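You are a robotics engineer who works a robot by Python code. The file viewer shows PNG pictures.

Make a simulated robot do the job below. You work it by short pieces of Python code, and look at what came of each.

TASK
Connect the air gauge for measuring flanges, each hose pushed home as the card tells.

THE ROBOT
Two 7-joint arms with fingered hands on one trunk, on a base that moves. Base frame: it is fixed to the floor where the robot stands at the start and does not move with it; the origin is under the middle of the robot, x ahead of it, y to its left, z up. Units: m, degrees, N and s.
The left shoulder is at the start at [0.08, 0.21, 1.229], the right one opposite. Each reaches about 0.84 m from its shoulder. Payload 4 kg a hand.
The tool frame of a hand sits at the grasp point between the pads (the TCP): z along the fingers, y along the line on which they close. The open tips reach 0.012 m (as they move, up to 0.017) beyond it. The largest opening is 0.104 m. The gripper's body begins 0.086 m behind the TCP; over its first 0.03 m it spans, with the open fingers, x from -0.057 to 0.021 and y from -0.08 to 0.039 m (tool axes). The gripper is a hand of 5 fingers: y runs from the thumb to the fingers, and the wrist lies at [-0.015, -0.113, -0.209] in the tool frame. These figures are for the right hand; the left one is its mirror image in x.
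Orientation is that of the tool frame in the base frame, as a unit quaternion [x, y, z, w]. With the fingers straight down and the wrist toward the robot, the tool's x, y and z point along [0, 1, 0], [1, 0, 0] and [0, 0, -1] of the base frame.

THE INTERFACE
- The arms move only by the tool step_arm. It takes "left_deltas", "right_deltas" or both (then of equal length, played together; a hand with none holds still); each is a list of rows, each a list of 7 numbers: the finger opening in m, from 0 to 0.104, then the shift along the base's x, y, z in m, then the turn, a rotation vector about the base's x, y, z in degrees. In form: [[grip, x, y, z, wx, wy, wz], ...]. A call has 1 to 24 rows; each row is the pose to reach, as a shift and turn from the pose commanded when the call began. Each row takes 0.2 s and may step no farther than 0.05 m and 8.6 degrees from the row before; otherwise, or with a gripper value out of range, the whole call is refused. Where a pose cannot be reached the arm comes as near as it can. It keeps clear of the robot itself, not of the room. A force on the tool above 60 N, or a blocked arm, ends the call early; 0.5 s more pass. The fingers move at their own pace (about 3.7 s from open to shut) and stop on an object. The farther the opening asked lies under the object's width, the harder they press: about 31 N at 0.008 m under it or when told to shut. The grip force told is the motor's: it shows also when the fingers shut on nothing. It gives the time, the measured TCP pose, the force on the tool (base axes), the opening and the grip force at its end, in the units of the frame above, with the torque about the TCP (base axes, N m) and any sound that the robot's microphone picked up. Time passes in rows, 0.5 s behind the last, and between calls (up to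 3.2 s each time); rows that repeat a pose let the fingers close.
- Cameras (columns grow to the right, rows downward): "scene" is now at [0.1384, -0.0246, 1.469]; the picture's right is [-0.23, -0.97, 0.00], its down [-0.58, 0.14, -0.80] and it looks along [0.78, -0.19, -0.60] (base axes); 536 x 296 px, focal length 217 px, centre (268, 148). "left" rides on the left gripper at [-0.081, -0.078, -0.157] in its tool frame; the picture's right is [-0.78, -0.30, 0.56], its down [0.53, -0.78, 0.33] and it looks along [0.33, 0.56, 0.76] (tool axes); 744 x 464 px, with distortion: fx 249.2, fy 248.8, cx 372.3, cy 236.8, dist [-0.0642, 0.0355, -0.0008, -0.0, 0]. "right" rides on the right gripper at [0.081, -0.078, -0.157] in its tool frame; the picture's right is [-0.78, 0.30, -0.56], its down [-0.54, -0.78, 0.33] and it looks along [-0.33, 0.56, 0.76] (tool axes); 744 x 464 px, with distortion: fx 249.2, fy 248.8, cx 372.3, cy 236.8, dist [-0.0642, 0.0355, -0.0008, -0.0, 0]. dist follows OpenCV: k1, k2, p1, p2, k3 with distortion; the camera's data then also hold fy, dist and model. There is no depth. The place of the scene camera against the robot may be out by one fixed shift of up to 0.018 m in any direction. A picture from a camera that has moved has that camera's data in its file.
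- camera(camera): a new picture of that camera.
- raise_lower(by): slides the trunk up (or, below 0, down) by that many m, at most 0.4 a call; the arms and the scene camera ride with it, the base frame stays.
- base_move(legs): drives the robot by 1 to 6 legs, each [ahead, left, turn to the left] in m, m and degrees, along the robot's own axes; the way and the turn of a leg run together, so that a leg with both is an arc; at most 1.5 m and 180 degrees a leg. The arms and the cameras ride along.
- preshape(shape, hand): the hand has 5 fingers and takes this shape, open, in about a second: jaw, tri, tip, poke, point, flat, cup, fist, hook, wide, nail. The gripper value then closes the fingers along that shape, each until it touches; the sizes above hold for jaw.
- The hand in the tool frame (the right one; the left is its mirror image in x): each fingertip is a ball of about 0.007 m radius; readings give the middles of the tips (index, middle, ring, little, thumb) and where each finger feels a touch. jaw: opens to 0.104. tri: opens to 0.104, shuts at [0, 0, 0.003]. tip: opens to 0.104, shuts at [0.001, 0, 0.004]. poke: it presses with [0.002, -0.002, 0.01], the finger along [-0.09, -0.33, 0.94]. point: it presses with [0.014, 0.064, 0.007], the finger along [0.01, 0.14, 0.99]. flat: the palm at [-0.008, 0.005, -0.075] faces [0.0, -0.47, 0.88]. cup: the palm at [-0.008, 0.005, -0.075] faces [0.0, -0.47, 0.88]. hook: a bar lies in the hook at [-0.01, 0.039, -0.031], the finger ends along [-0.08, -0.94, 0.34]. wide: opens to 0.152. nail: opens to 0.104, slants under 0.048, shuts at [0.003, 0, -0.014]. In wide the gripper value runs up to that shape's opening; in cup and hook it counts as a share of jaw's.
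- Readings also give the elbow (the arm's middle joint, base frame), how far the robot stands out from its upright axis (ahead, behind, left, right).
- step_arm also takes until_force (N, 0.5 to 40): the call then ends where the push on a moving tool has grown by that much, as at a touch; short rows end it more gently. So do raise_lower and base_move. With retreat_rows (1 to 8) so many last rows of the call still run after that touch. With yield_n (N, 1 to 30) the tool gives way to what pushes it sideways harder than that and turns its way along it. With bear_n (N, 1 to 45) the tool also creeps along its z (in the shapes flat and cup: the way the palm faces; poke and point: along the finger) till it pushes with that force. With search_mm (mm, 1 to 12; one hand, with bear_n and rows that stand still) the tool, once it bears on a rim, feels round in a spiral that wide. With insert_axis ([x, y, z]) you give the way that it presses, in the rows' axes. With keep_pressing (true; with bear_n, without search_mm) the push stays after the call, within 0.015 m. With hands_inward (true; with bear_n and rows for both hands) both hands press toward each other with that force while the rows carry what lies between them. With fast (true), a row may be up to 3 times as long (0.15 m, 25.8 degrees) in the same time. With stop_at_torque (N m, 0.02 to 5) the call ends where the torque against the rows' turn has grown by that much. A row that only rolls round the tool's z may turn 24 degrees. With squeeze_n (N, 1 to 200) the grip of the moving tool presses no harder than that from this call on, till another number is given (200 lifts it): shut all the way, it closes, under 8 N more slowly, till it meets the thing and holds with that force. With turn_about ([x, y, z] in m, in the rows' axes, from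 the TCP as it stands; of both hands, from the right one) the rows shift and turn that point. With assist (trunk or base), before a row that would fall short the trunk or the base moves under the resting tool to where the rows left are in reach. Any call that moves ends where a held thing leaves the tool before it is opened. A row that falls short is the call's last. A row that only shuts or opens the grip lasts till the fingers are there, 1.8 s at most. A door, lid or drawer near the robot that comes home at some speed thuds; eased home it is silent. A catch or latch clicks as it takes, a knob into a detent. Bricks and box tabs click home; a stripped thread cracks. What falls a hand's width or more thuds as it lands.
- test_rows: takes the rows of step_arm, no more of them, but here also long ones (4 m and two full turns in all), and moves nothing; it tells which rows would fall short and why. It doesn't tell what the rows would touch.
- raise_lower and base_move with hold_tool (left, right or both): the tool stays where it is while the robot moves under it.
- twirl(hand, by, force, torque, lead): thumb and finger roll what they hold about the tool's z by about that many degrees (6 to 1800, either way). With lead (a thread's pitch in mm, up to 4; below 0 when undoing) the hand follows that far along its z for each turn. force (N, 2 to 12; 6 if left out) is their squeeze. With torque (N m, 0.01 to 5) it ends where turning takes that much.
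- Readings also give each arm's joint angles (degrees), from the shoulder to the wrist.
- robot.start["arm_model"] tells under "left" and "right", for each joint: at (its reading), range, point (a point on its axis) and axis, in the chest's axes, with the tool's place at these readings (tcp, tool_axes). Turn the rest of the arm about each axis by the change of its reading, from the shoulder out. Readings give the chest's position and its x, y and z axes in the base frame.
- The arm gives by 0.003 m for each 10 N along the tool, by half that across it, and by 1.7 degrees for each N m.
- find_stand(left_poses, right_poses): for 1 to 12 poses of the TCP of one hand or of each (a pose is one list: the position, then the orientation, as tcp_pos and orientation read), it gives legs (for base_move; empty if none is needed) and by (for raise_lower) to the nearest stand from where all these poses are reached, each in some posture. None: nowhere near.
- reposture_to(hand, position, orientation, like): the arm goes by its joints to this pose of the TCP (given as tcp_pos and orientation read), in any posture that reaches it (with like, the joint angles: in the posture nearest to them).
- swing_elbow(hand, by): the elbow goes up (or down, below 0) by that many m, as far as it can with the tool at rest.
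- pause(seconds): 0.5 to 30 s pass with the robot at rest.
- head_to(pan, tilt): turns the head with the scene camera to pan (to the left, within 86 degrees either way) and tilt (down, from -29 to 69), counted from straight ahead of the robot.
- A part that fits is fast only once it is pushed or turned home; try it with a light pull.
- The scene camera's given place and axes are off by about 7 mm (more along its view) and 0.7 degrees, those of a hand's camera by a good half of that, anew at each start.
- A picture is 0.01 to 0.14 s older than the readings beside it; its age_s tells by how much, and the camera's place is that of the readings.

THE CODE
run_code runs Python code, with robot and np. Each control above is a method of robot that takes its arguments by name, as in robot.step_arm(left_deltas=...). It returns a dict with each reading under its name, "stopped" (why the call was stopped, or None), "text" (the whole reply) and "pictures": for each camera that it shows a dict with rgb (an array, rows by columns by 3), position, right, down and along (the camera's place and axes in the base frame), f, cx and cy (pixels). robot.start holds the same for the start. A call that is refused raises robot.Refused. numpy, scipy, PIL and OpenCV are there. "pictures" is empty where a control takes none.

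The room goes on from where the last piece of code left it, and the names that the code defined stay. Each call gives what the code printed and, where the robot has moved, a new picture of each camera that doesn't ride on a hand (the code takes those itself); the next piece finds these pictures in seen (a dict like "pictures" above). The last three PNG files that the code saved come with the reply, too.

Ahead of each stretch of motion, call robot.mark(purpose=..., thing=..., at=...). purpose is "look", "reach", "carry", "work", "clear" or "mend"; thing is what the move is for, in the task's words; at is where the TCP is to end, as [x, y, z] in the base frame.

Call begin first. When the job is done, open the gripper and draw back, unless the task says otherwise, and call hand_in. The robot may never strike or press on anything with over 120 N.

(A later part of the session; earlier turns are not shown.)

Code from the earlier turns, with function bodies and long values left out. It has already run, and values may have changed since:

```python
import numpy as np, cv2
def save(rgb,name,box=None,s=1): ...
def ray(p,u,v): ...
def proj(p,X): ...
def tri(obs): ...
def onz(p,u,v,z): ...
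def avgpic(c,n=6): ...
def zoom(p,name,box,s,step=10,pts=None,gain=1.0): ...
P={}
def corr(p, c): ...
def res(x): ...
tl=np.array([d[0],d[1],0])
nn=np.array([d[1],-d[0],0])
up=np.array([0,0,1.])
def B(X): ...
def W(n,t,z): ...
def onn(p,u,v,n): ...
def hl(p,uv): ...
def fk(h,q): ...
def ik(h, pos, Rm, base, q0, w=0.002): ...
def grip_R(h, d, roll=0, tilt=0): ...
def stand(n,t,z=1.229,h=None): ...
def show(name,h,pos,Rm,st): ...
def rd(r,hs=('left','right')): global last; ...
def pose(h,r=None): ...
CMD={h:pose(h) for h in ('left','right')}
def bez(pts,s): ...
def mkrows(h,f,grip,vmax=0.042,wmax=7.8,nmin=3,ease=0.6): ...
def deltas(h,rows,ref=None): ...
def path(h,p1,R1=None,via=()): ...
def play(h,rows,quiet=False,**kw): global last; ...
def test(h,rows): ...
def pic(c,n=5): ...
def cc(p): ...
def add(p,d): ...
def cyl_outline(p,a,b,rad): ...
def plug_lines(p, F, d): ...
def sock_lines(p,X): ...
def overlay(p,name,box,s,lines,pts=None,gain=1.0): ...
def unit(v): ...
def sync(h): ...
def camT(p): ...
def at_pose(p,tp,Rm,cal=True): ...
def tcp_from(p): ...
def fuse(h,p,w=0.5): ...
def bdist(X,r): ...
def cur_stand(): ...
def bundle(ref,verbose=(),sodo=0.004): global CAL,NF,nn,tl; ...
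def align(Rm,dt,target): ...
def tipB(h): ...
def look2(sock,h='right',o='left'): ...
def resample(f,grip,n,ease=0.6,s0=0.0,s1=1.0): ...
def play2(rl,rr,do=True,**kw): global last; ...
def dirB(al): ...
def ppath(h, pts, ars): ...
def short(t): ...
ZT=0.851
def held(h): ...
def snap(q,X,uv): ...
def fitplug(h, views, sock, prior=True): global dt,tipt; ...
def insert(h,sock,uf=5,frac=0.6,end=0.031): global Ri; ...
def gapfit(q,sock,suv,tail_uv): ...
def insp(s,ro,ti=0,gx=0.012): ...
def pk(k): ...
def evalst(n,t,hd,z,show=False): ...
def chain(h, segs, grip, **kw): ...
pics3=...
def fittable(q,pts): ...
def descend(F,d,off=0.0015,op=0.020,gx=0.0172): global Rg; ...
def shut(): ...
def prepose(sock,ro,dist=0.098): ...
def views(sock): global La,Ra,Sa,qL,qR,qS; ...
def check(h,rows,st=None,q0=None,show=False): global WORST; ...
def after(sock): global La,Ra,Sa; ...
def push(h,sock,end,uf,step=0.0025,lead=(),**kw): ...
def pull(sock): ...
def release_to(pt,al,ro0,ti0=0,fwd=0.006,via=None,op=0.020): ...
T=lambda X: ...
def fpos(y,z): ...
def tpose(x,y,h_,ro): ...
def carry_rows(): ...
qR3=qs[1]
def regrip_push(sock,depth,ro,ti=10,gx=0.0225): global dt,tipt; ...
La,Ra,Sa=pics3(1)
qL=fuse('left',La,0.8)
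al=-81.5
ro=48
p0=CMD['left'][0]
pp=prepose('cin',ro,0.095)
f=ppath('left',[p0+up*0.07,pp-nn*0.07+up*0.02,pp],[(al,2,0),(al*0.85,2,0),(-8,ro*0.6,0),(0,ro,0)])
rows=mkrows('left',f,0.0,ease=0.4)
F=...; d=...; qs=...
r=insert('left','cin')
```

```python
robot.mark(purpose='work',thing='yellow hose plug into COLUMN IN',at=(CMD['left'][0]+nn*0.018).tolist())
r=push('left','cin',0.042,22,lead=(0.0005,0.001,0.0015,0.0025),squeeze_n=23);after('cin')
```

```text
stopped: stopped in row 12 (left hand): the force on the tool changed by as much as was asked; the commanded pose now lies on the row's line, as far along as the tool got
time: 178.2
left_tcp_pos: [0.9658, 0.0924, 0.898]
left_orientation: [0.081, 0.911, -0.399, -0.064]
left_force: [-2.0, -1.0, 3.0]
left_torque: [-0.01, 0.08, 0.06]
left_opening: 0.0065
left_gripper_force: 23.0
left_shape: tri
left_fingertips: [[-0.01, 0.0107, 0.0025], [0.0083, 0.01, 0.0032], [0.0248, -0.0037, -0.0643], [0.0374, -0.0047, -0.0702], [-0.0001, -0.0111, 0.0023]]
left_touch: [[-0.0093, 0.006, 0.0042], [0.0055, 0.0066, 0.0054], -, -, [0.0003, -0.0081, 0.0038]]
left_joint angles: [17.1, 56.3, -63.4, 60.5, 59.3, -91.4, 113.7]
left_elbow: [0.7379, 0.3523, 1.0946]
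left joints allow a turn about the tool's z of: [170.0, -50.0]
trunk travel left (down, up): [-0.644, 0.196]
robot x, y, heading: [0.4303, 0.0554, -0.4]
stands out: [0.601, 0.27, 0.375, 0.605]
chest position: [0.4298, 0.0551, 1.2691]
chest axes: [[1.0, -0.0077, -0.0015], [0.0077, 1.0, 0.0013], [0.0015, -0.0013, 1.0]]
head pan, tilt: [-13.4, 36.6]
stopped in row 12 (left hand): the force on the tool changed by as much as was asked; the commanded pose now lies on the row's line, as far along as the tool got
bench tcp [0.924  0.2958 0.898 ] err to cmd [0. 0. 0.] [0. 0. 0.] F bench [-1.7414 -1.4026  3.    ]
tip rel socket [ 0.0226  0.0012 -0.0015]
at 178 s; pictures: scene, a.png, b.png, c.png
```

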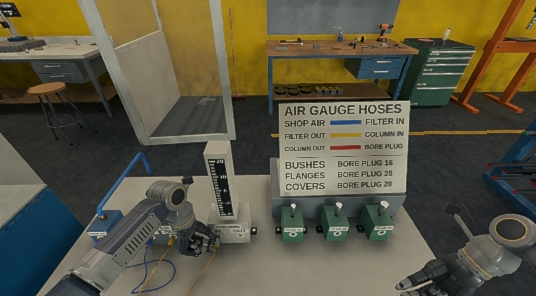

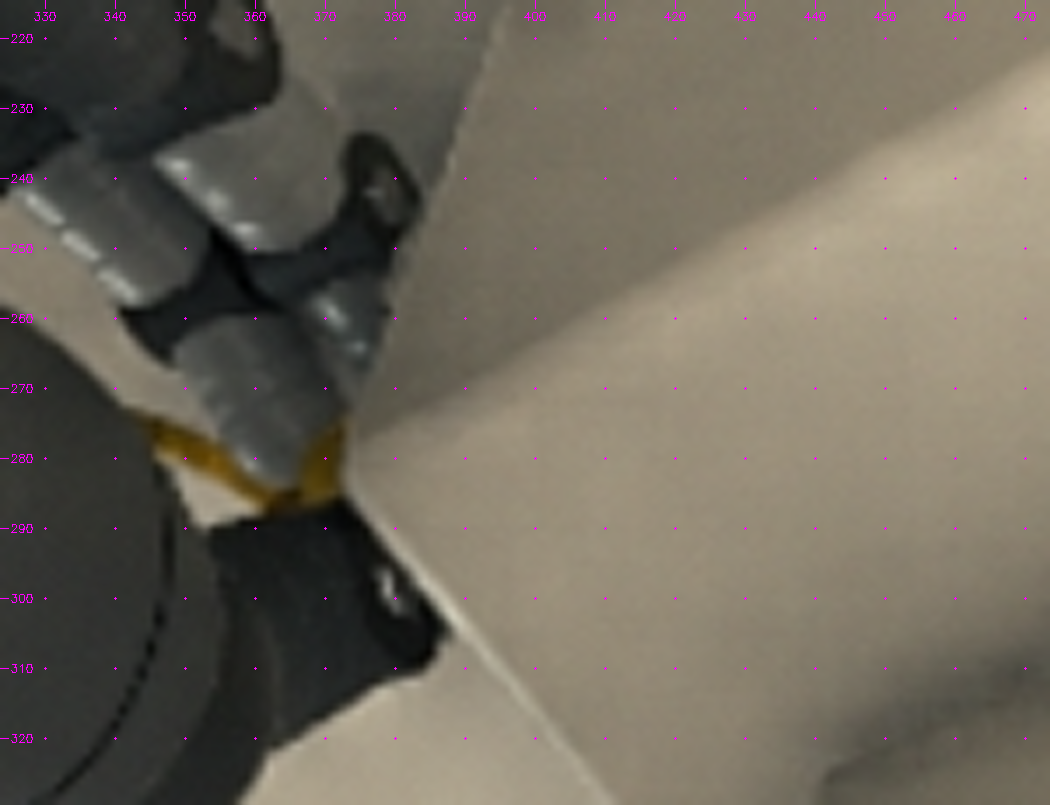

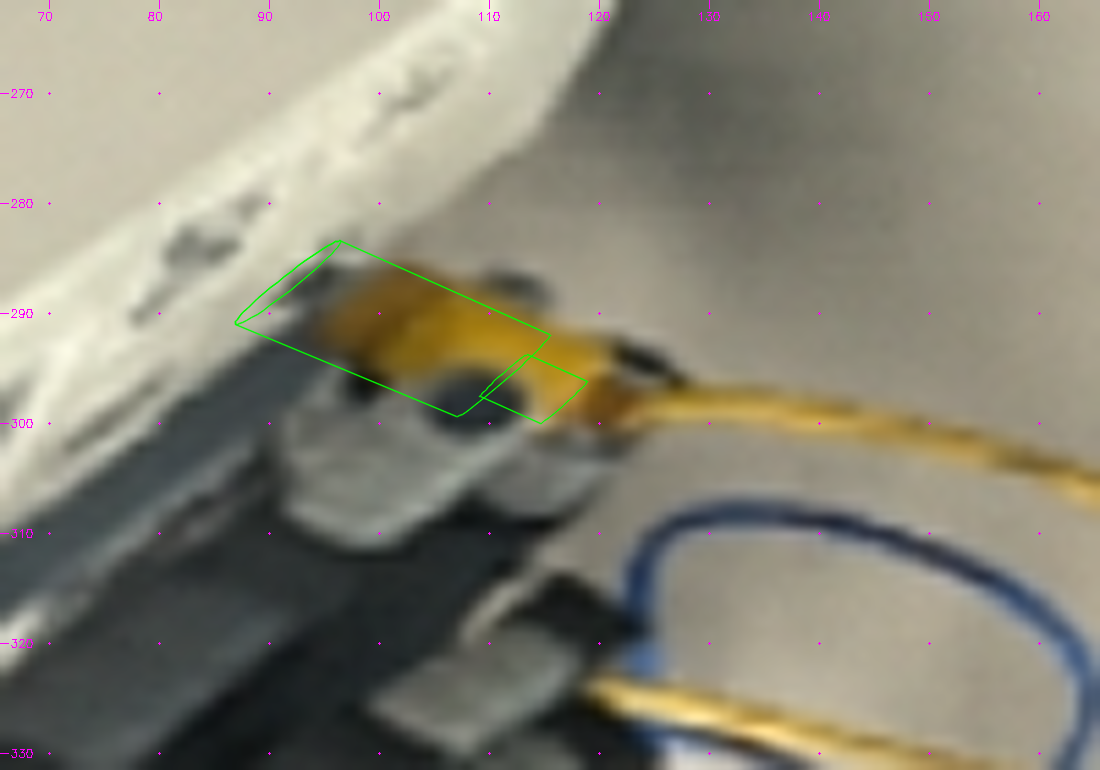

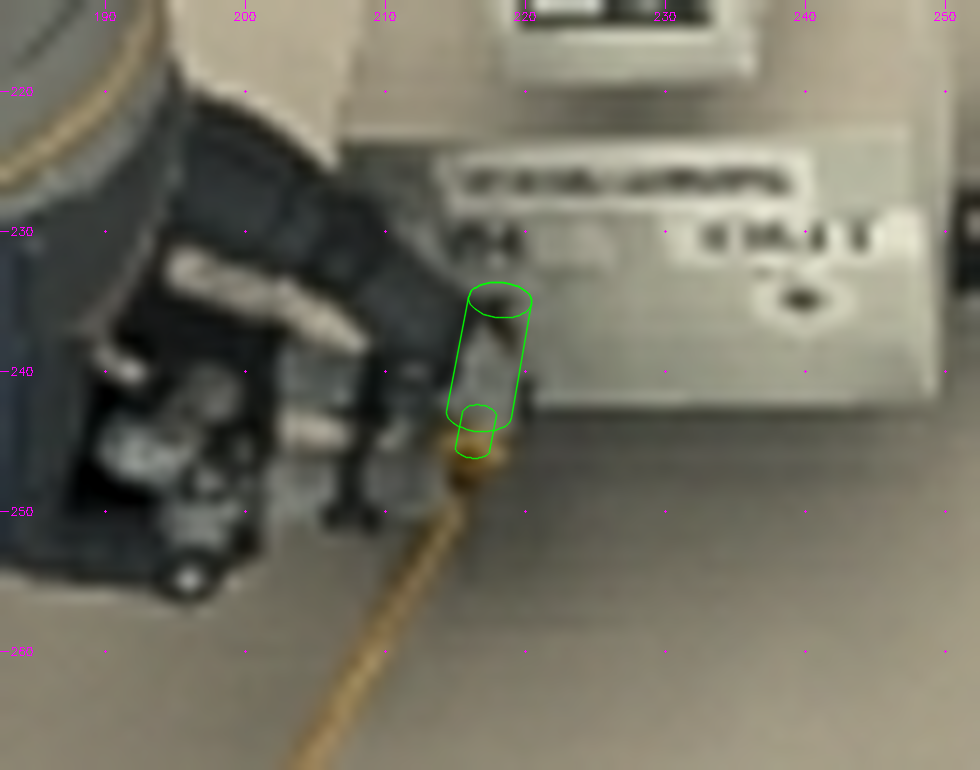

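```python
p0,Rm=CMD['left']
check('left',[(0,p0,Rm)]);check('left',[(0,p0+nn*0.009,Rm)])
save(La['rgb'],'a.png',s=1.8);save(np.clip(Ra['rgb']*1.4,0,255),'b.png',(0,200,260,464),4.5);save(Sa['rgb'],'c.png',(120,140,280,280),7)
```

```text
{'cam': (0.045, 'tower', 0), 'wrist': (0.041, 'reg', 0), 'w6': (0.04, 'tower', 0), 'palm': (0.038, 'col', 0), 'knuckle': (0.032, 'filter', 0), 'pip': (0.016, 'col', 0)} q [ 17.  56. -63.  61.  59. -90. 114.] 0.0
{'cam': (0.045, 'tower', 0), 'wrist': (0.037, 'reg', 0), 'w6': (0.036, 'tower', 0), 'palm': (0.034, 'col', 0), 'knuckle': (0.03, 'filter', 0), 'pip': (0.01, 'col', 0)} q [ 16.  57. -63.  58.  59. -90. 113.] 0.0
at 178 s; pictures: a.png, b.png, c.png
```

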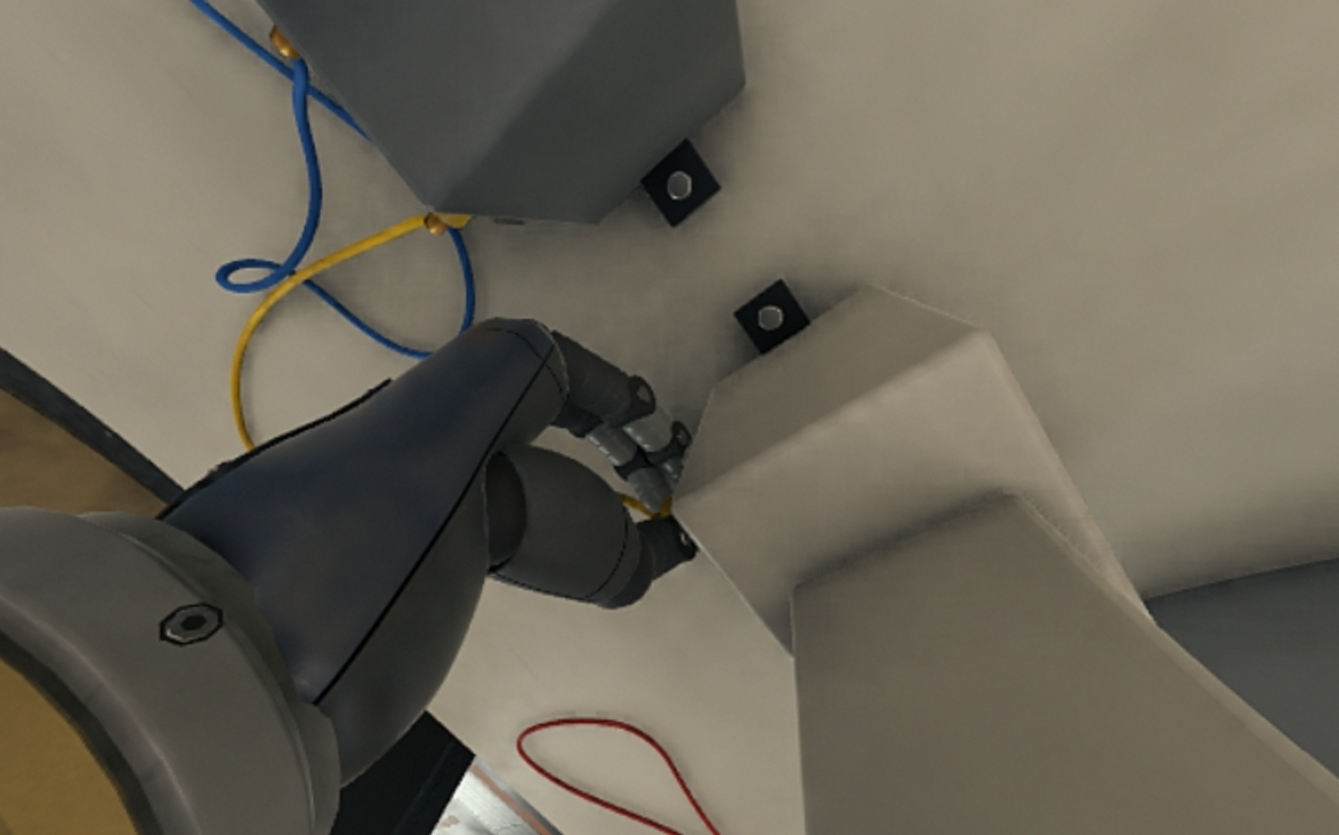

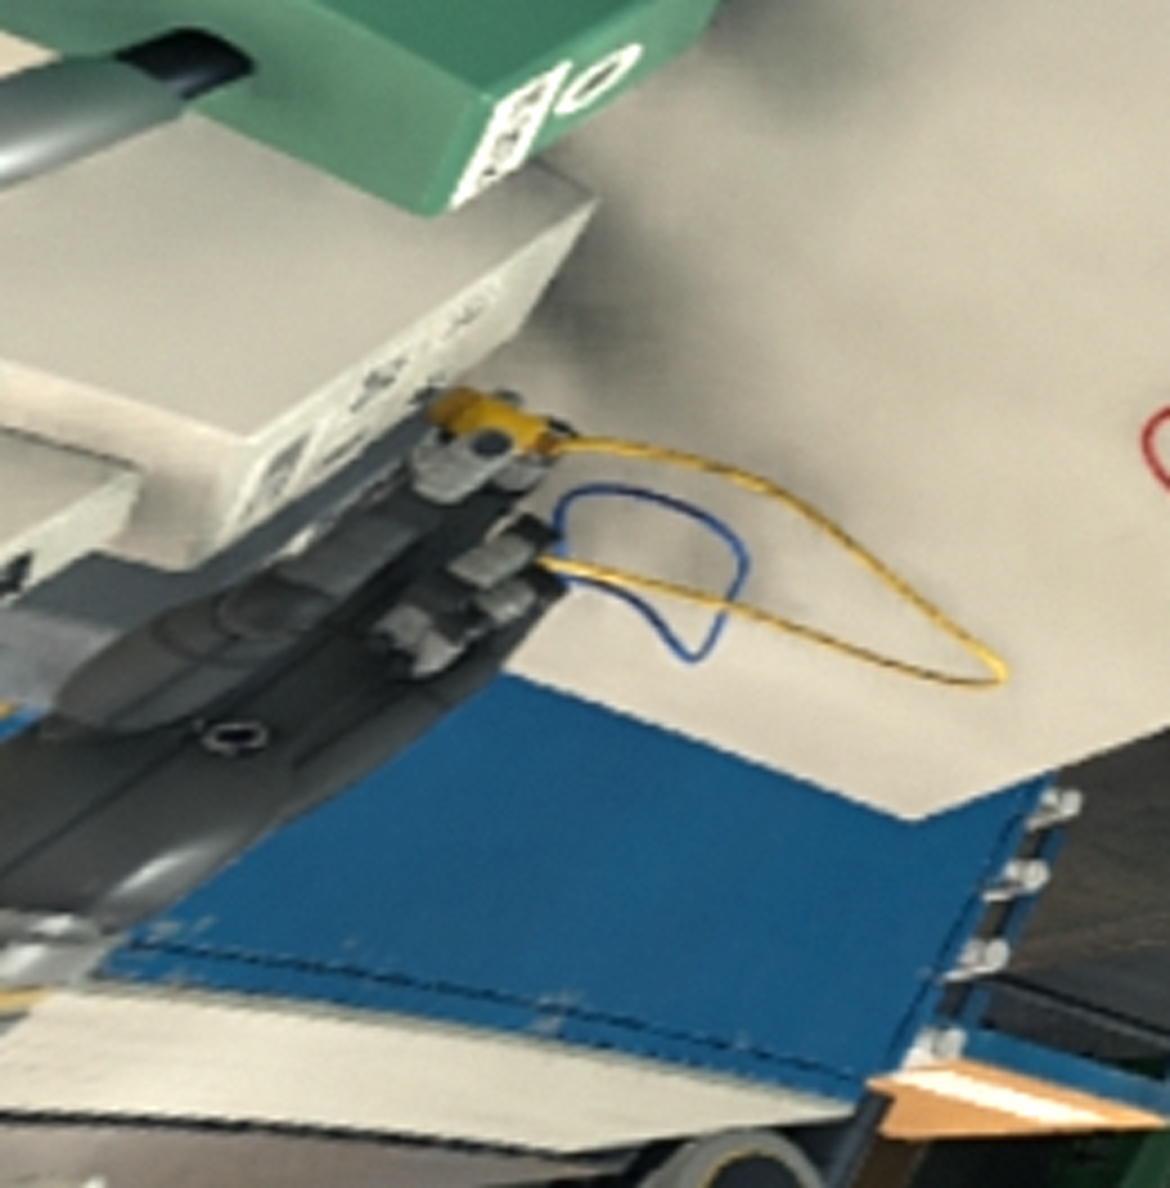

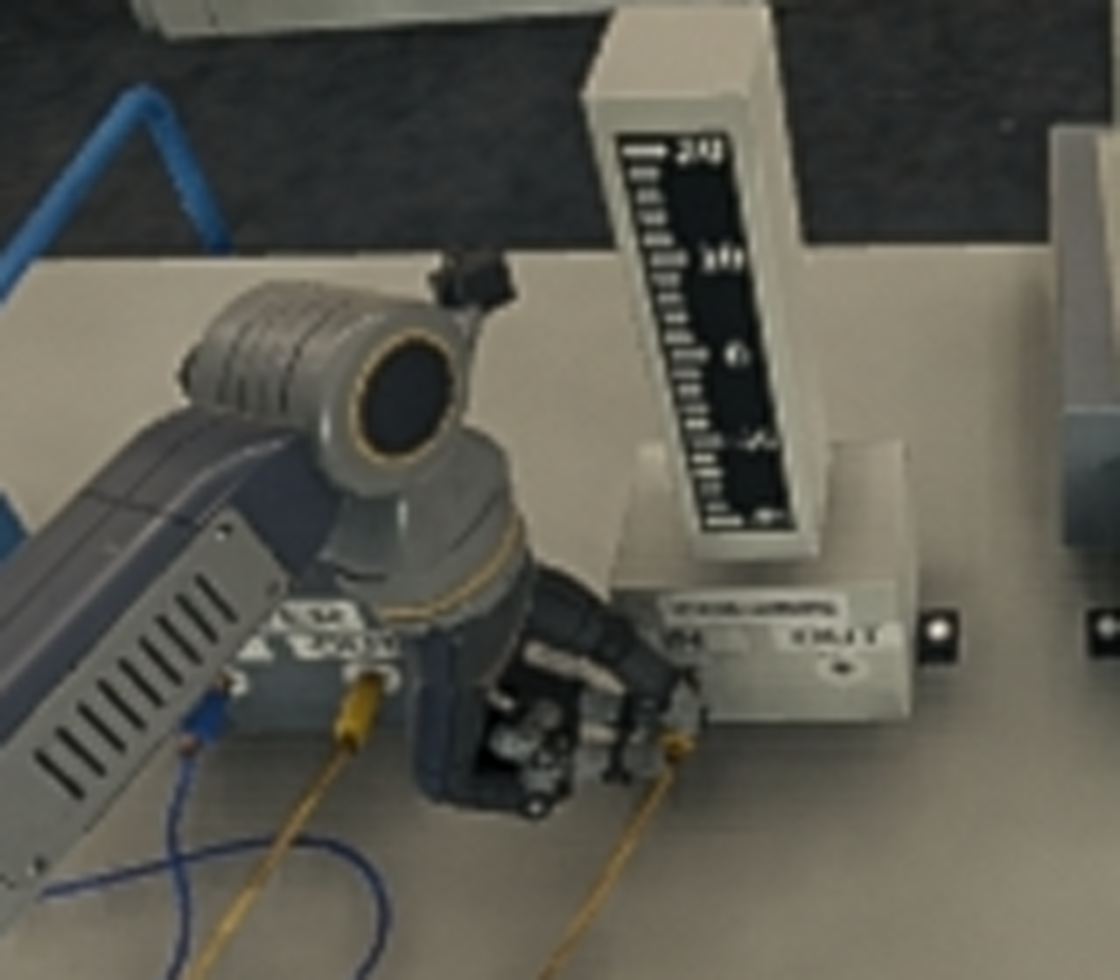

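```python
p0,Rm=CMD['left']
robot.mark(purpose='work',thing='yellow hose plug into COLUMN IN',at=(p0+nn*0.008).tolist())
sh=up*0.0008-tl*0.0004
rows=[(0.0,p0+sh+nn*s,Rm) for s in (0.004,0.008,0.011,0.0135,0.016,0.0185,0.021,0.0235)]
r=play('left',rows,until_force=28,squeeze_n=26)
if r['stopped']:CMD['left']=(p0+sh+nn*((pose('left')[0]-p0)@nn),Rm)
print('tip rel socket',tipB('left')-B(P['cin']));after('cin')
```

```text
stopped: None
time: 180.2
left_tcp_pos: [0.9784, 0.0918, 0.8986]
left_orientation: [0.08, 0.91, -0.401, -0.066]
left_force: [-20.7, 7.1, 1.5]
left_torque: [0.06, 0.15, 0.1]
left_opening: 0.003
left_gripper_force: 20.3
left_shape: tri
left_fingertips: [[-0.0069, 0.0079, 0.004], [0.0072, 0.0087, 0.0029], [0.0255, -0.0052, -0.0649], [0.0366, -0.0068, -0.0688], [0.0054, -0.0121, 0.0033]]
left_touch: [[-0.0079, 0.0039, 0.0046], [0.0079, 0.005, 0.0052], -, -, [0.0053, -0.0067, 0.0051]]
left_joint angles: [13.9, 58.4, -61.9, 54.3, 60.1, -90.4, 111.2]
left_elbow: [0.7491, 0.3442, 1.1045]
left joints allow a turn about the tool's z of: [160.0, -40.0]
trunk travel left (down, up): [-0.644, 0.196]
robot x, y, heading: [0.4297, 0.0556, -0.4]
stands out: [0.615, 0.27, 0.365, 0.604]
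chest position: [0.426, 0.0567, 1.2694]
chest axes: [[1.0, -0.0069, 0.0016], [0.0069, 1.0, 0.0], [-0.0016, 0.0, 1.0]]
head pan, tilt: [-13.4, 36.6]
heard: snap
bench tcp [0.9365 0.2979 0.8986] err to cmd [-10.0075   6.0277  -0.862 ] [ 0.4039  1.0837 -0.0832] F bench [-21.7367   2.5331   1.5   ]
tip rel socket [ 0.0351  0.0033 -0.0011]
at 180 s; pictures: scene, a.png, b.png, c.png
```

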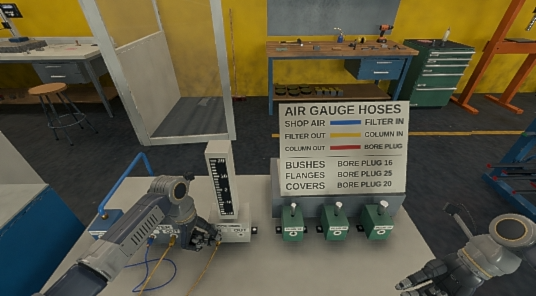

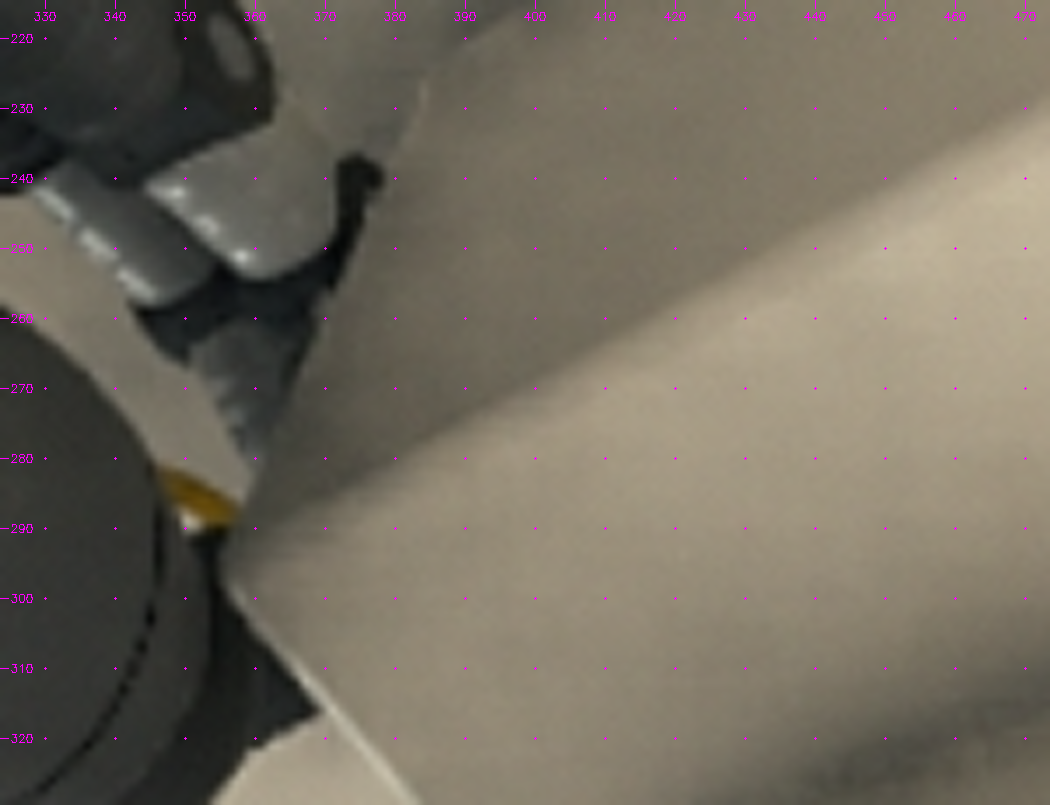

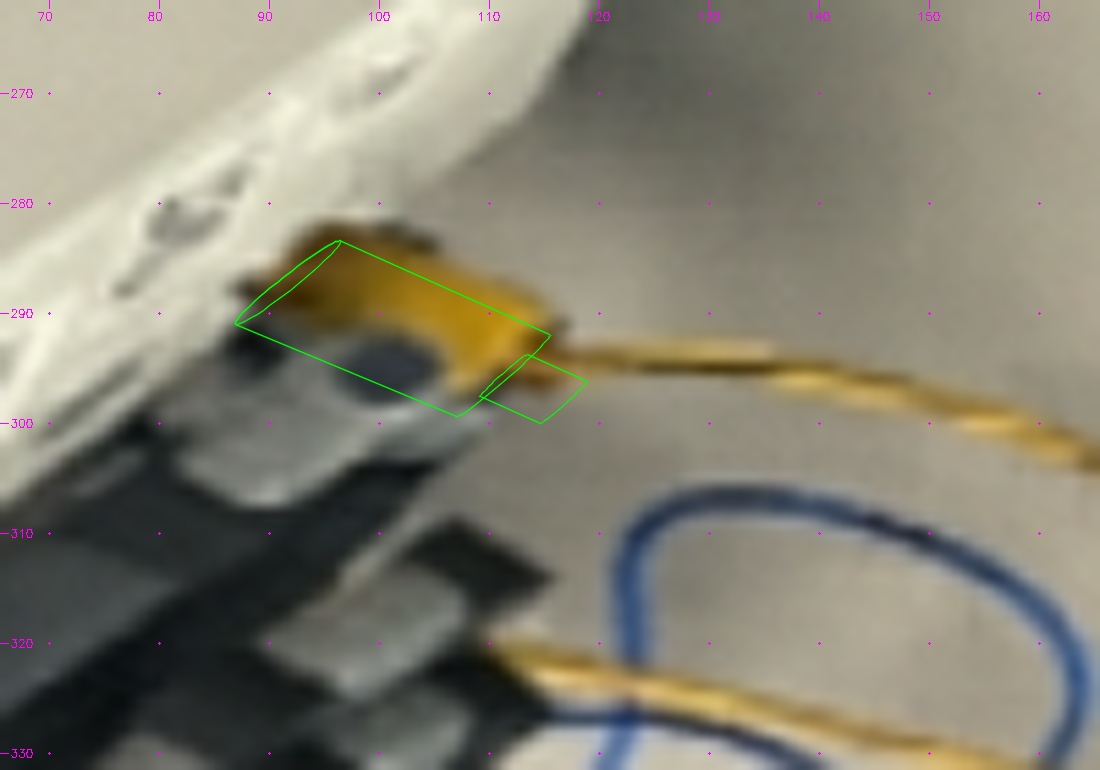

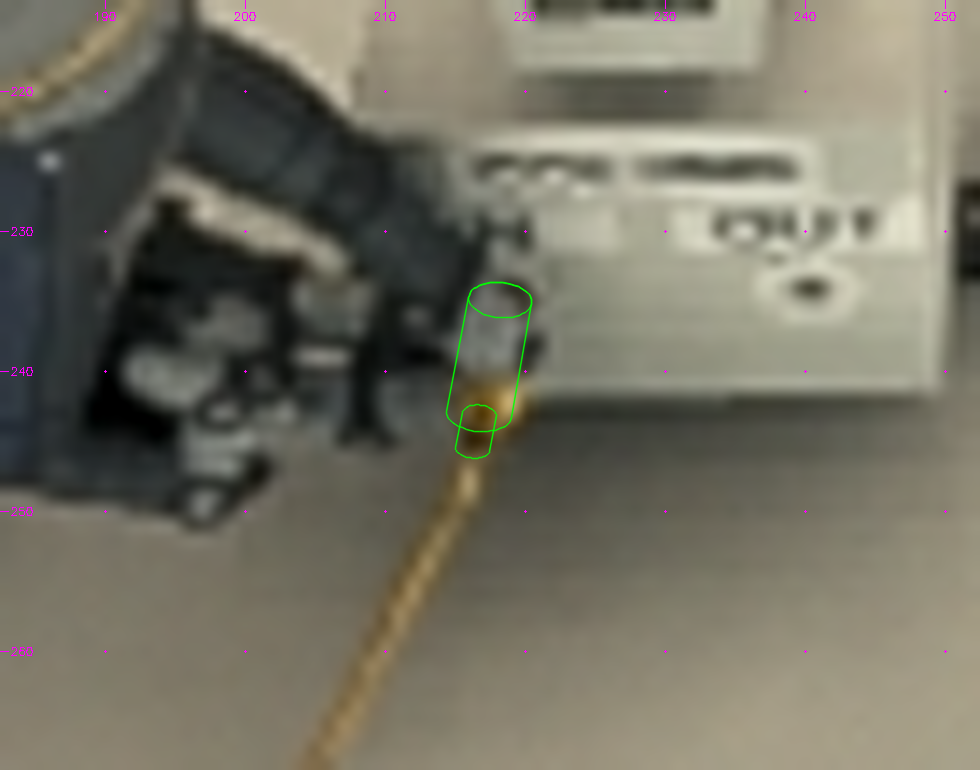

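```python
p0,Rm=CMD['left'];tot=0.019
robot.mark(purpose='work',thing='yellow hose plug in COLUMN IN (light pull check)',at=(p0-nn*tot).tolist())
r=play('left',[(0.0,p0-nn*tot*s,Rm) for s in (0.35,0.65,0.87,1,1)],squeeze_n=14,quiet=True)
print(r['stopped'],[l for l in r['text'].split('\n') if 'heard' in l or 'mean' in l],r['left_touch'],r['left_opening'])
La,Ra,Sa=pics3(2)
overlay(Ra,'a.png',(66,262,166,332),11,plug_lines(qR3,P['cin'],nn)[1:],gain=1.4)
overlay(Ra,'b.png',(240,130,510,340),5,[],gain=1.2)
```

```text
bench tcp [0.9311 0.2982 0.9019] err to cmd [3.3575 3.485  2.438 ] [ 0.0903 -0.0437  0.4385] F bench [4.5664 2.5295 2.7   ]
None [] [[-0.0076, 0.0049, 0.0075], [0.0049, 0.0064, 0.0103], None, None, [0.001, -0.0062, 0.0075]] 0.0037
at 182 s; pictures: scene, a.png, b.png
```

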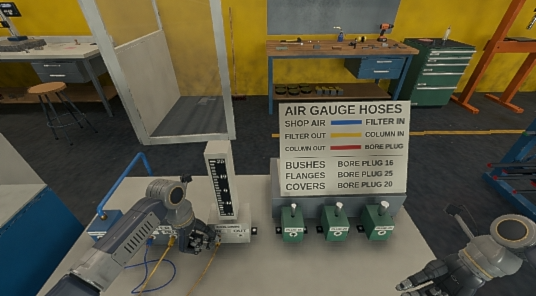

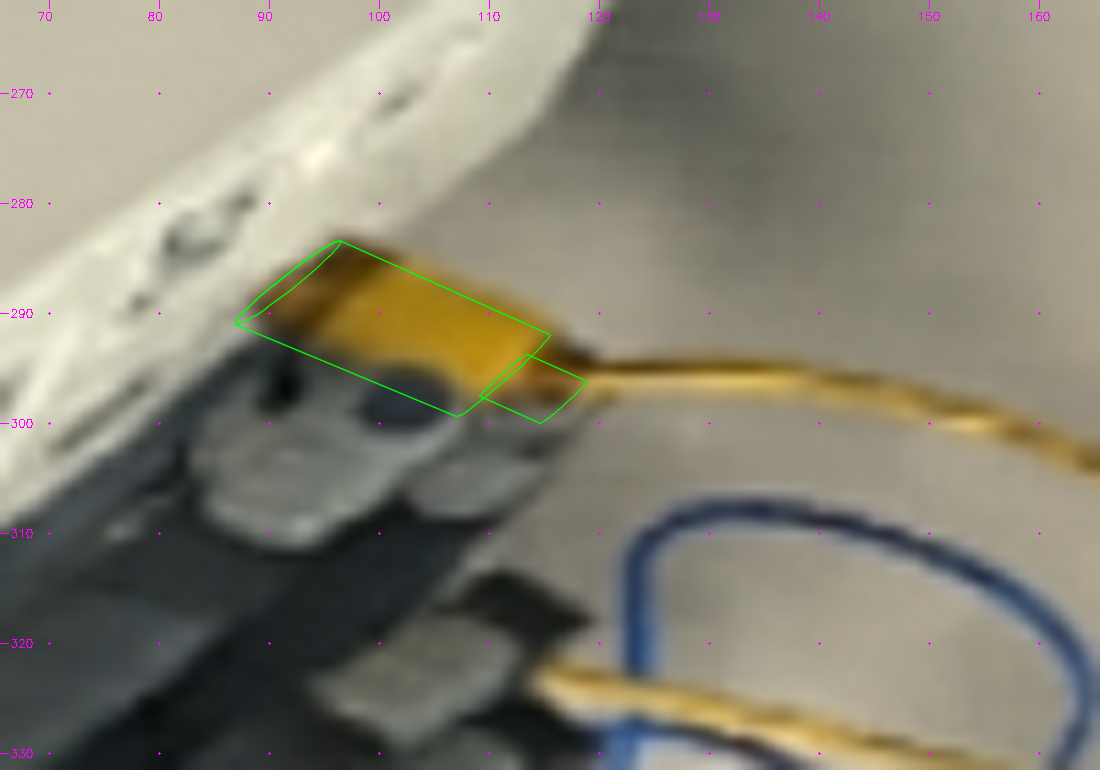

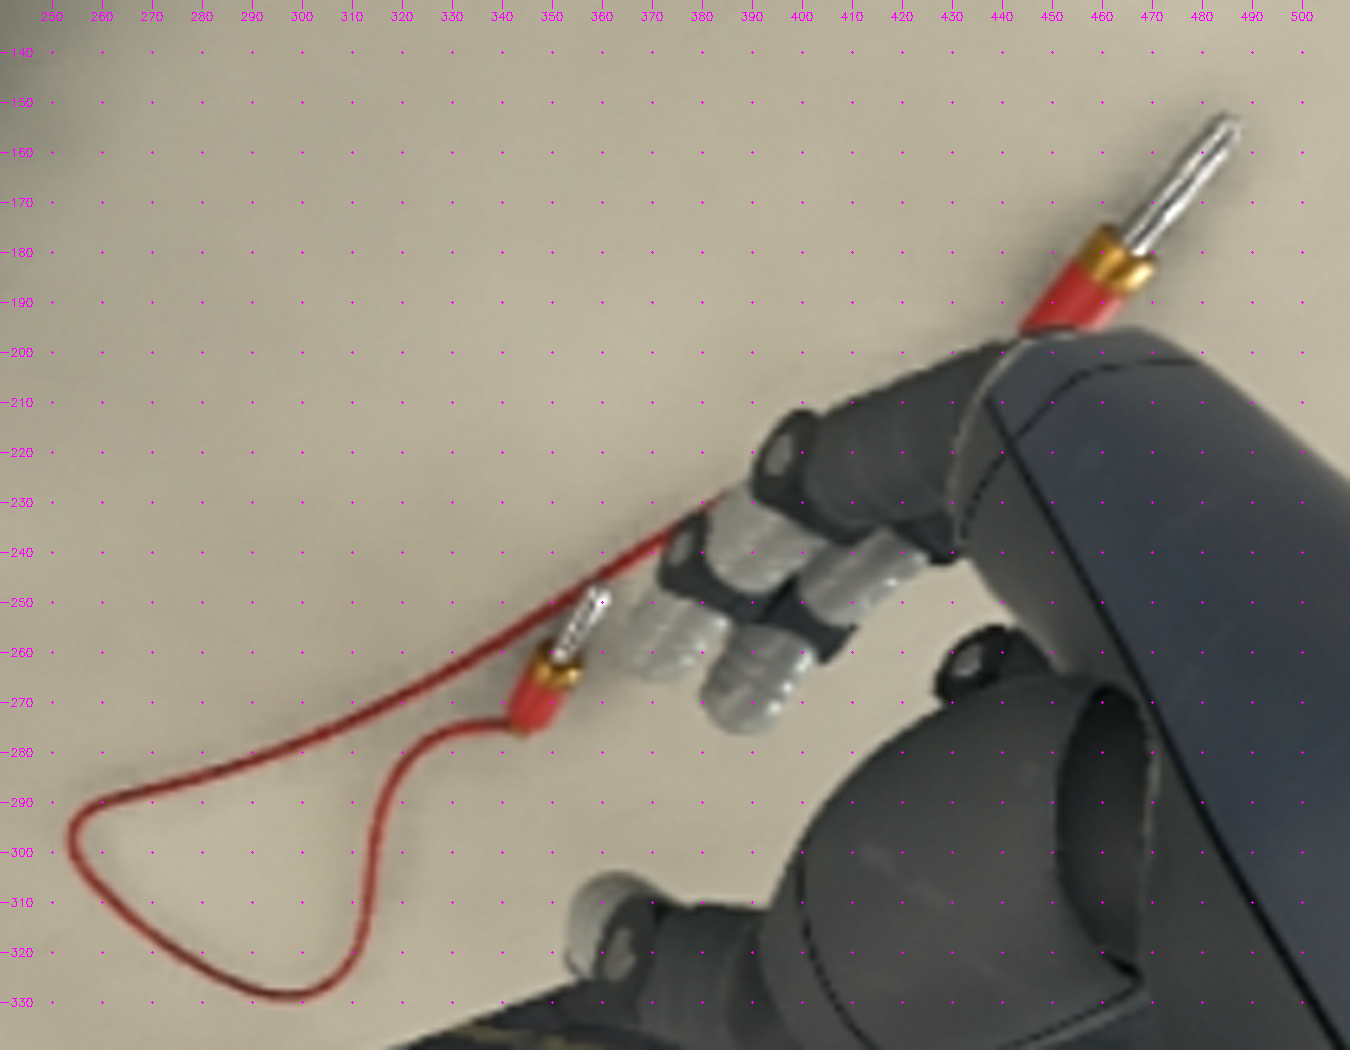

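```python
F2,d2=fittable(qR3,{0.030:(360.6,247.6),0:(351.7,260.7),-0.025:(345,272.5)})
F1,d1=fittable(qR3,{0.030:(486,153.5),0:(465.8,179.6),-0.018:(453.5,194)})
hose=[(385,229),(360,244.5),(340,256.5),(320,268),(300,278),(280,284.5),(260,290),(254,297),(260,309),(280,323),(297,329),(308,324),(313,310),(315,295),(320,282),(330,275.5),(341,274.5)]
H=np.array([B(onz(qR3,*uv,ZT+.002)) for uv in hose]);print(H.round(3));print(np.linalg.norm(np.diff(H,axis=0),axis=1).sum()+np.linalg.norm(H[0]-B(F1-d1*0.035)))
q0=np.array([42.,66,-123,127,16,-83,96])
def pk(F,d):G=F-d*0.0172;return np.array([G[0],G[1],0.861]),grip_R('left',d,2)
tasks={'r2':pk(F2,d2),'cout':insp('cout',8,0,0.027),'cout2':insp('cout',8,10,0.02),'r1':pk(F1,d1),'p3':insp('p3',55,0,0.015),'p3pre':(prepose('p3',55),grip_R('left',nn,55))}
print(evalst(0.408,0.146,-0.4,1.27,True))
for n,t,hd in [(0.408,0.0,-0.4),(0.408,-0.05,-0.4),(0.37,-0.12,-0.4),(0.37,-0.12,-12),(0.33,-0.22,-0.4),(0.32,-0.3,-0.4)]:
    print(n,t,hd,'leg',np.hypot(0.63-n,t+0.31).round(3));print(evalst(n,t,hd,1.27,True))
```

```text
F [ 0.7265 -0.0788  0.858 ] alpha -66.6 res [ 0.1  1.3 -1.4]
F [ 0.7443 -0.2569  0.858 ] alpha -66.2 res [ 0.6  0.3 -1. ]
[[ 0.74  -0.149  0.853]
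 [ 0.74  -0.106  0.853]
 [ 0.74  -0.068  0.853]
 [ 0.741 -0.025  0.853]
 [ 0.744  0.02   0.853]
 [ 0.753  0.063  0.853]
 [ 0.764  0.108  0.853]
 [ 0.759  0.137  0.853]
 [ 0.731  0.161  0.853]
 [ 0.68   0.168  0.853]
 [ 0.648  0.154  0.853]
 [ 0.648  0.118  0.853]
 [ 0.674  0.071  0.853]
 [ 0.701  0.033  0.853]
 [ 0.719 -0.     0.853]
 [ 0.721 -0.026  0.853]
 [ 0.713 -0.042  0.853]]
0.7067986825762709
r2 [-54.  66. -91.  49.  41. -92. 121.] 0.0 0.0 [0.66 0.2  1.15]
cout [ -15.   70.  -83.   44.   52. -102.  137.] 0.0 0.0 [0.72 0.37 1.17]
cout2 [ -12.   68.  -84.   53.   44. -100.  147.] 0.0 0.0 [0.72 0.39 1.15]
r1 [-82.  72. -87.   4.  50. -67. 109.] 0.045 13.3 [0.56 0.11 1.18]
p3 [-56.  73. -65.   4.  76. -49. 135.] 0.06 13.2 [0.66 0.18 1.17]
p3pre [-61.  73. -65.   4.  76. -55. 139.] 0.026 6.4 [0.64 0.16 1.18]
['r1!', 'p3!', 'p3pre!']
0.408 0.0 -0.4 leg 0.381
r2 [ -22.   55.  -96.   87.   26. -102.  123.] 0.0 0.0 [0.69 0.2  1.1 ]
cout [  10.   68.  -86.   60.   46. -101.  128.] 0.0 0.0 [0.69 0.34 1.16]
cout2 [ 14.  64. -87.  69.  38. -98. 137.] 0.0 0.0 [0.68 0.36 1.14]
r1 [-63.  69. -90.  33.  45. -86. 116.] 0.0 0.0 [0.63 0.02 1.16]
p3 [-45.  74. -63.   4.  77. -64. 122.] 0.005 1.4 [0.69 0.08 1.18]
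p3pre [-31.  65. -72.  43.  70. -68. 147.] 0.0 0.0 [0.7  0.15 1.14]
['p3!']
0.408 -0.05 -0.4 leg 0.342
r2 [  -9.   51. -101.   96.   20. -104.  119.] 0.0 0.0 [0.67 0.2  1.08]
cout [ 17.  68. -87.  62.  45. -99. 124.] 0.0 0.0 [0.67 0.32 1.16]
cout2 [ 22.  65. -88.  71.  37. -96. 132.] 0.0 0.0 [0.66 0.34 1.14]
r1 [-50.  66. -91.  52.  40. -92. 121.] 0.0 0.0 [0.67 0.02 1.15]
p3 [-32.  70. -67.  22.  76. -68. 126.] 0.0 0.0 [0.71 0.09 1.16]
p3pre [-20.  62. -74.  54.  68. -70. 148.] 0.0 0.0 [0.7  0.15 1.12]
[]
0.37 -0.12 -0.4 leg 0.322
r2 [  10.   52. -107.  102.   17.  -97.  111.] 0.0 0.0 [0.62 0.21 1.09]
cout [ 18.  71. -88.  49.  47. -90. 113.] 0.0 0.0 [0.64 0.26 1.17]
cout2 [ 24.  68. -88.  59.  41. -86. 122.] 0.0 0.0 [0.62 0.28 1.16]
r1 [-33.  63. -93.  67.  35. -93. 118.] 0.0 0.0 [0.66 0.02 1.14]
p3 [-25.  70. -66.  20.  77. -70. 117.] 0.0 0.0 [0.68 0.06 1.16]
p3pre [-10.  61. -74.  56.  70. -72. 138.] 0.0 0.0 [0.66 0.13 1.12]
['p3!']
0.37 -0.12 -12 leg 0.322
r2 [  26.   49. -113.  109.   13. -102.  114.] 0.0 0.0 [0.65 0.21 1.08]
cout [ 39.  68. -89.  64.  44. -94. 116.] 0.0 0.0 [0.65 0.28 1.16]
cout2 [ 45.  65. -89.  72.  37. -90. 124.] 0.0 0.0 [0.63 0.3  1.15]
r1 [-20.  60. -94.  75.  32. -99. 123.] 0.0 0.0 [0.7  0.02 1.12]
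p3 [ -2.  64. -71.  44.  73. -72. 130.] 0.0 0.0 [0.71 0.1  1.13]
p3pre [  8.  57. -76.  69.  64. -75. 145.] 0.0 0.0 [0.69 0.15 1.1 ]
[]
0.33 -0.22 -0.4 leg 0.313
r2 [  32.   59. -114.  105.   18.  -83.  101.] 0.0 0.0 [0.54 0.19 1.12]
cout [ 13.  74. -87.  20.  52. -77.  93.] 0.0 0.0 [0.62 0.14 1.19]
cout2 [ 22.  72. -88.  37.  47. -73. 106.] 0.0 0.0 [0.59 0.18 1.18]
r1 [-11.  60. -98.  81.  28. -91. 112.] 0.0 0.0 [0.62 0.03 1.12]
p3 [-18.  72. -63.  11.  78. -73. 102.] 0.0 0.0 [ 0.64 -0.01  1.17]
p3pre [  2.  61. -73.  54.  72. -75. 125.] 0.0 0.0 [0.61 0.08 1.12]
['p3!']
0.32 -0.3 -0.4 leg 0.31
r2 [  46.   66. -119.  106.   20.  -71.   95.] 0.0 0.0 [0.48 0.17 1.16]
cout [ 12.  75. -85.   4.  54. -66.  80.] 0.009 2.6 [0.61 0.06 1.19]
cout2 [ 18.  74. -86.  14.  53. -62.  89.] 0.0 0.0 [0.59 0.08 1.19]
r1 [   7.   59. -103.   91.   24.  -88.  106.] 0.0 0.0 [0.59 0.02 1.12]
p3 [-10.  71. -63.  12.  79. -75.  95.] 0.0 0.0 [ 0.63 -0.05  1.17]
p3pre [ 12.  61. -73.  55.  74. -78. 116.] 0.0 0.0 [0.58 0.04 1.12]
['cout!', 'cout2!', 'p3!']
at 182 s; pictures: none, as the robot has not moved
```

```python
qS=cc(Sa)
print('rack foot',B(onz(qS,482,176,0)),B(onz(qS,535,213,0)))
N,T,HD=0.405,-0.04,-11
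print(evalst(N,T,HD,1.27,True));st=stand(N,T,1.27,HD)
for ro_ in (0,5,8,12,16):
    print('cout',ro_);check('left',[(0,*insp('cout',ro_,0,0.027))],st=st,q0=q0);check('left',[(0,*insp('cout',ro_,10,0.018))],st=st,q0=q0)
for ro_ in (20,35,45,55,62,70):
    print('p3',ro_);check('left',[(0,*insp('p3',ro_,0,0.015))],st=st,q0=q0)
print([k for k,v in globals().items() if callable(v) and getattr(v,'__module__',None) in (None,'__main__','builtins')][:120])
```

```text
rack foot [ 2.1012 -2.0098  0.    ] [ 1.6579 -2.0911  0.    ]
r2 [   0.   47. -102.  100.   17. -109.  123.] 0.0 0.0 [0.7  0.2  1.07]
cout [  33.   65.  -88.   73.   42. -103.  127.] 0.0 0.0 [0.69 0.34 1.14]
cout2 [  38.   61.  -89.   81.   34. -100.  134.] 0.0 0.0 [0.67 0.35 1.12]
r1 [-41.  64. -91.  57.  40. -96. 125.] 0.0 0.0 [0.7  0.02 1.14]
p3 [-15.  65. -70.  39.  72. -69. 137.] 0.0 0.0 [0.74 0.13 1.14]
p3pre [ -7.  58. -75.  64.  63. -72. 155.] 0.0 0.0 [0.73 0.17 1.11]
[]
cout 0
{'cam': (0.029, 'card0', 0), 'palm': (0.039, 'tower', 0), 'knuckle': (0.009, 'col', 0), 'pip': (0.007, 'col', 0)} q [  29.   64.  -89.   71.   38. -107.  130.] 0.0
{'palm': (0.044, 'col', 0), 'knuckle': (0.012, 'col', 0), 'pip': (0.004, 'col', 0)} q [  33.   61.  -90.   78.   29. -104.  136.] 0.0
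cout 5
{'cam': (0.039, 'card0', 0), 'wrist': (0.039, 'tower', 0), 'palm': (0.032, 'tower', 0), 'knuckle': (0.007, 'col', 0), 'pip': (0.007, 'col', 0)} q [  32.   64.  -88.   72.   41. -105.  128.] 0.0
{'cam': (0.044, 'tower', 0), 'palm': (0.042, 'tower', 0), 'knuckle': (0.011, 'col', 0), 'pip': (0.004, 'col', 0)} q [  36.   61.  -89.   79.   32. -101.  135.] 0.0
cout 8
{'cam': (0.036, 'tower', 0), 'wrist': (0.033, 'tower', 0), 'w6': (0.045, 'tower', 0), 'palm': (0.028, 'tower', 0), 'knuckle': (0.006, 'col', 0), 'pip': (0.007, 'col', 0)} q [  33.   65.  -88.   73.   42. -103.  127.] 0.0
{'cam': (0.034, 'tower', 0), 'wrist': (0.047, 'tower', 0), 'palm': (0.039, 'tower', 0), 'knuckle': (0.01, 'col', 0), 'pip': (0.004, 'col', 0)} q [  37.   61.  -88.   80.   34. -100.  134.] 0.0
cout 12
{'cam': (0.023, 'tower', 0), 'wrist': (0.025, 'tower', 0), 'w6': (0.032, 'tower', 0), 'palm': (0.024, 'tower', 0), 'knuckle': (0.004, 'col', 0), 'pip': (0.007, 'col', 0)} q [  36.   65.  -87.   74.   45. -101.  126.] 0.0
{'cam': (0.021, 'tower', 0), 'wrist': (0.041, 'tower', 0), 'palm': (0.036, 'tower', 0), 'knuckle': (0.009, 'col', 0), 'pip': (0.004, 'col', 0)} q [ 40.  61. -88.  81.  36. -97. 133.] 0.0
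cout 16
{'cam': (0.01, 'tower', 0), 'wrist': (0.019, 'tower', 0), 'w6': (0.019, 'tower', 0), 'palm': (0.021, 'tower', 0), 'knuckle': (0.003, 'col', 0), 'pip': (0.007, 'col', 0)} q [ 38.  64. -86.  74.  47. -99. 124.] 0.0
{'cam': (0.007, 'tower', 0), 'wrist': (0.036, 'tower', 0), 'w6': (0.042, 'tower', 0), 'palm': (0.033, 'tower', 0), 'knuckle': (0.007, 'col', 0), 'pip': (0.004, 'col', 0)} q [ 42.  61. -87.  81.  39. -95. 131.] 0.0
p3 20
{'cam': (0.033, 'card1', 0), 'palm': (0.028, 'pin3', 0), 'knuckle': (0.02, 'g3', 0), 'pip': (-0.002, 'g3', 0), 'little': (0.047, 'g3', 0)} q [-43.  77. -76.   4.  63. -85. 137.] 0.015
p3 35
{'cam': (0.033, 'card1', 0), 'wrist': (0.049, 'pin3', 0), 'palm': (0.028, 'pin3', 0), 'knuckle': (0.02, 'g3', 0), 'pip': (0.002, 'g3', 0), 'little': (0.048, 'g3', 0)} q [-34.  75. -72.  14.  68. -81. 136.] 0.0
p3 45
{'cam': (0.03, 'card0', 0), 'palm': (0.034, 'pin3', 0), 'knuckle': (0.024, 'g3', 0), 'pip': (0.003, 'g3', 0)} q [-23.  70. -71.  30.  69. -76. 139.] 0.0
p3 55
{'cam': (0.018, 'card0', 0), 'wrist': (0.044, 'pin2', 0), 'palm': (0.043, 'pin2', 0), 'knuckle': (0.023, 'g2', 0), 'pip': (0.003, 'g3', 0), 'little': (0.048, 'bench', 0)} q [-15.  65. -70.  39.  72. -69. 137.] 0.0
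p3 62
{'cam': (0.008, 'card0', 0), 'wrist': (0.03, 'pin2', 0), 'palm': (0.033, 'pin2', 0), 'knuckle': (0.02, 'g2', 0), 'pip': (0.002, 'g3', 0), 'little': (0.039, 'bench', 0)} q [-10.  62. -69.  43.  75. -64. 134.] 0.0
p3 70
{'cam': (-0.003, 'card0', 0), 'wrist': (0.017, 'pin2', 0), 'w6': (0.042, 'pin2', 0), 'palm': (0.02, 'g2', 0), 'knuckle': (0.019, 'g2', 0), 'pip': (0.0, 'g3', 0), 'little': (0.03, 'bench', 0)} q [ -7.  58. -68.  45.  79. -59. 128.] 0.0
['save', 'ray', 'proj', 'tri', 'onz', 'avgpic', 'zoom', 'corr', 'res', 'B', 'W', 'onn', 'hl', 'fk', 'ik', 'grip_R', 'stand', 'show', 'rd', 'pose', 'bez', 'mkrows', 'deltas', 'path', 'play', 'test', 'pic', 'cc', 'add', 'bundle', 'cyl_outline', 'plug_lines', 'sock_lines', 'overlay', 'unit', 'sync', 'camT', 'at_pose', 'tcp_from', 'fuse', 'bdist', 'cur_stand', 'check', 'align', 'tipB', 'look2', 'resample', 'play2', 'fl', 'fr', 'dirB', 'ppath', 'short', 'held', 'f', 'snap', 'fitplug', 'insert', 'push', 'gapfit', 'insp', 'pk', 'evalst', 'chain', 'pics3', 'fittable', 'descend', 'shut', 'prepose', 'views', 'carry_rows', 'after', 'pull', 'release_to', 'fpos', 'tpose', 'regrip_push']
at 182 s; pictures: none, as the robot has not moved
```

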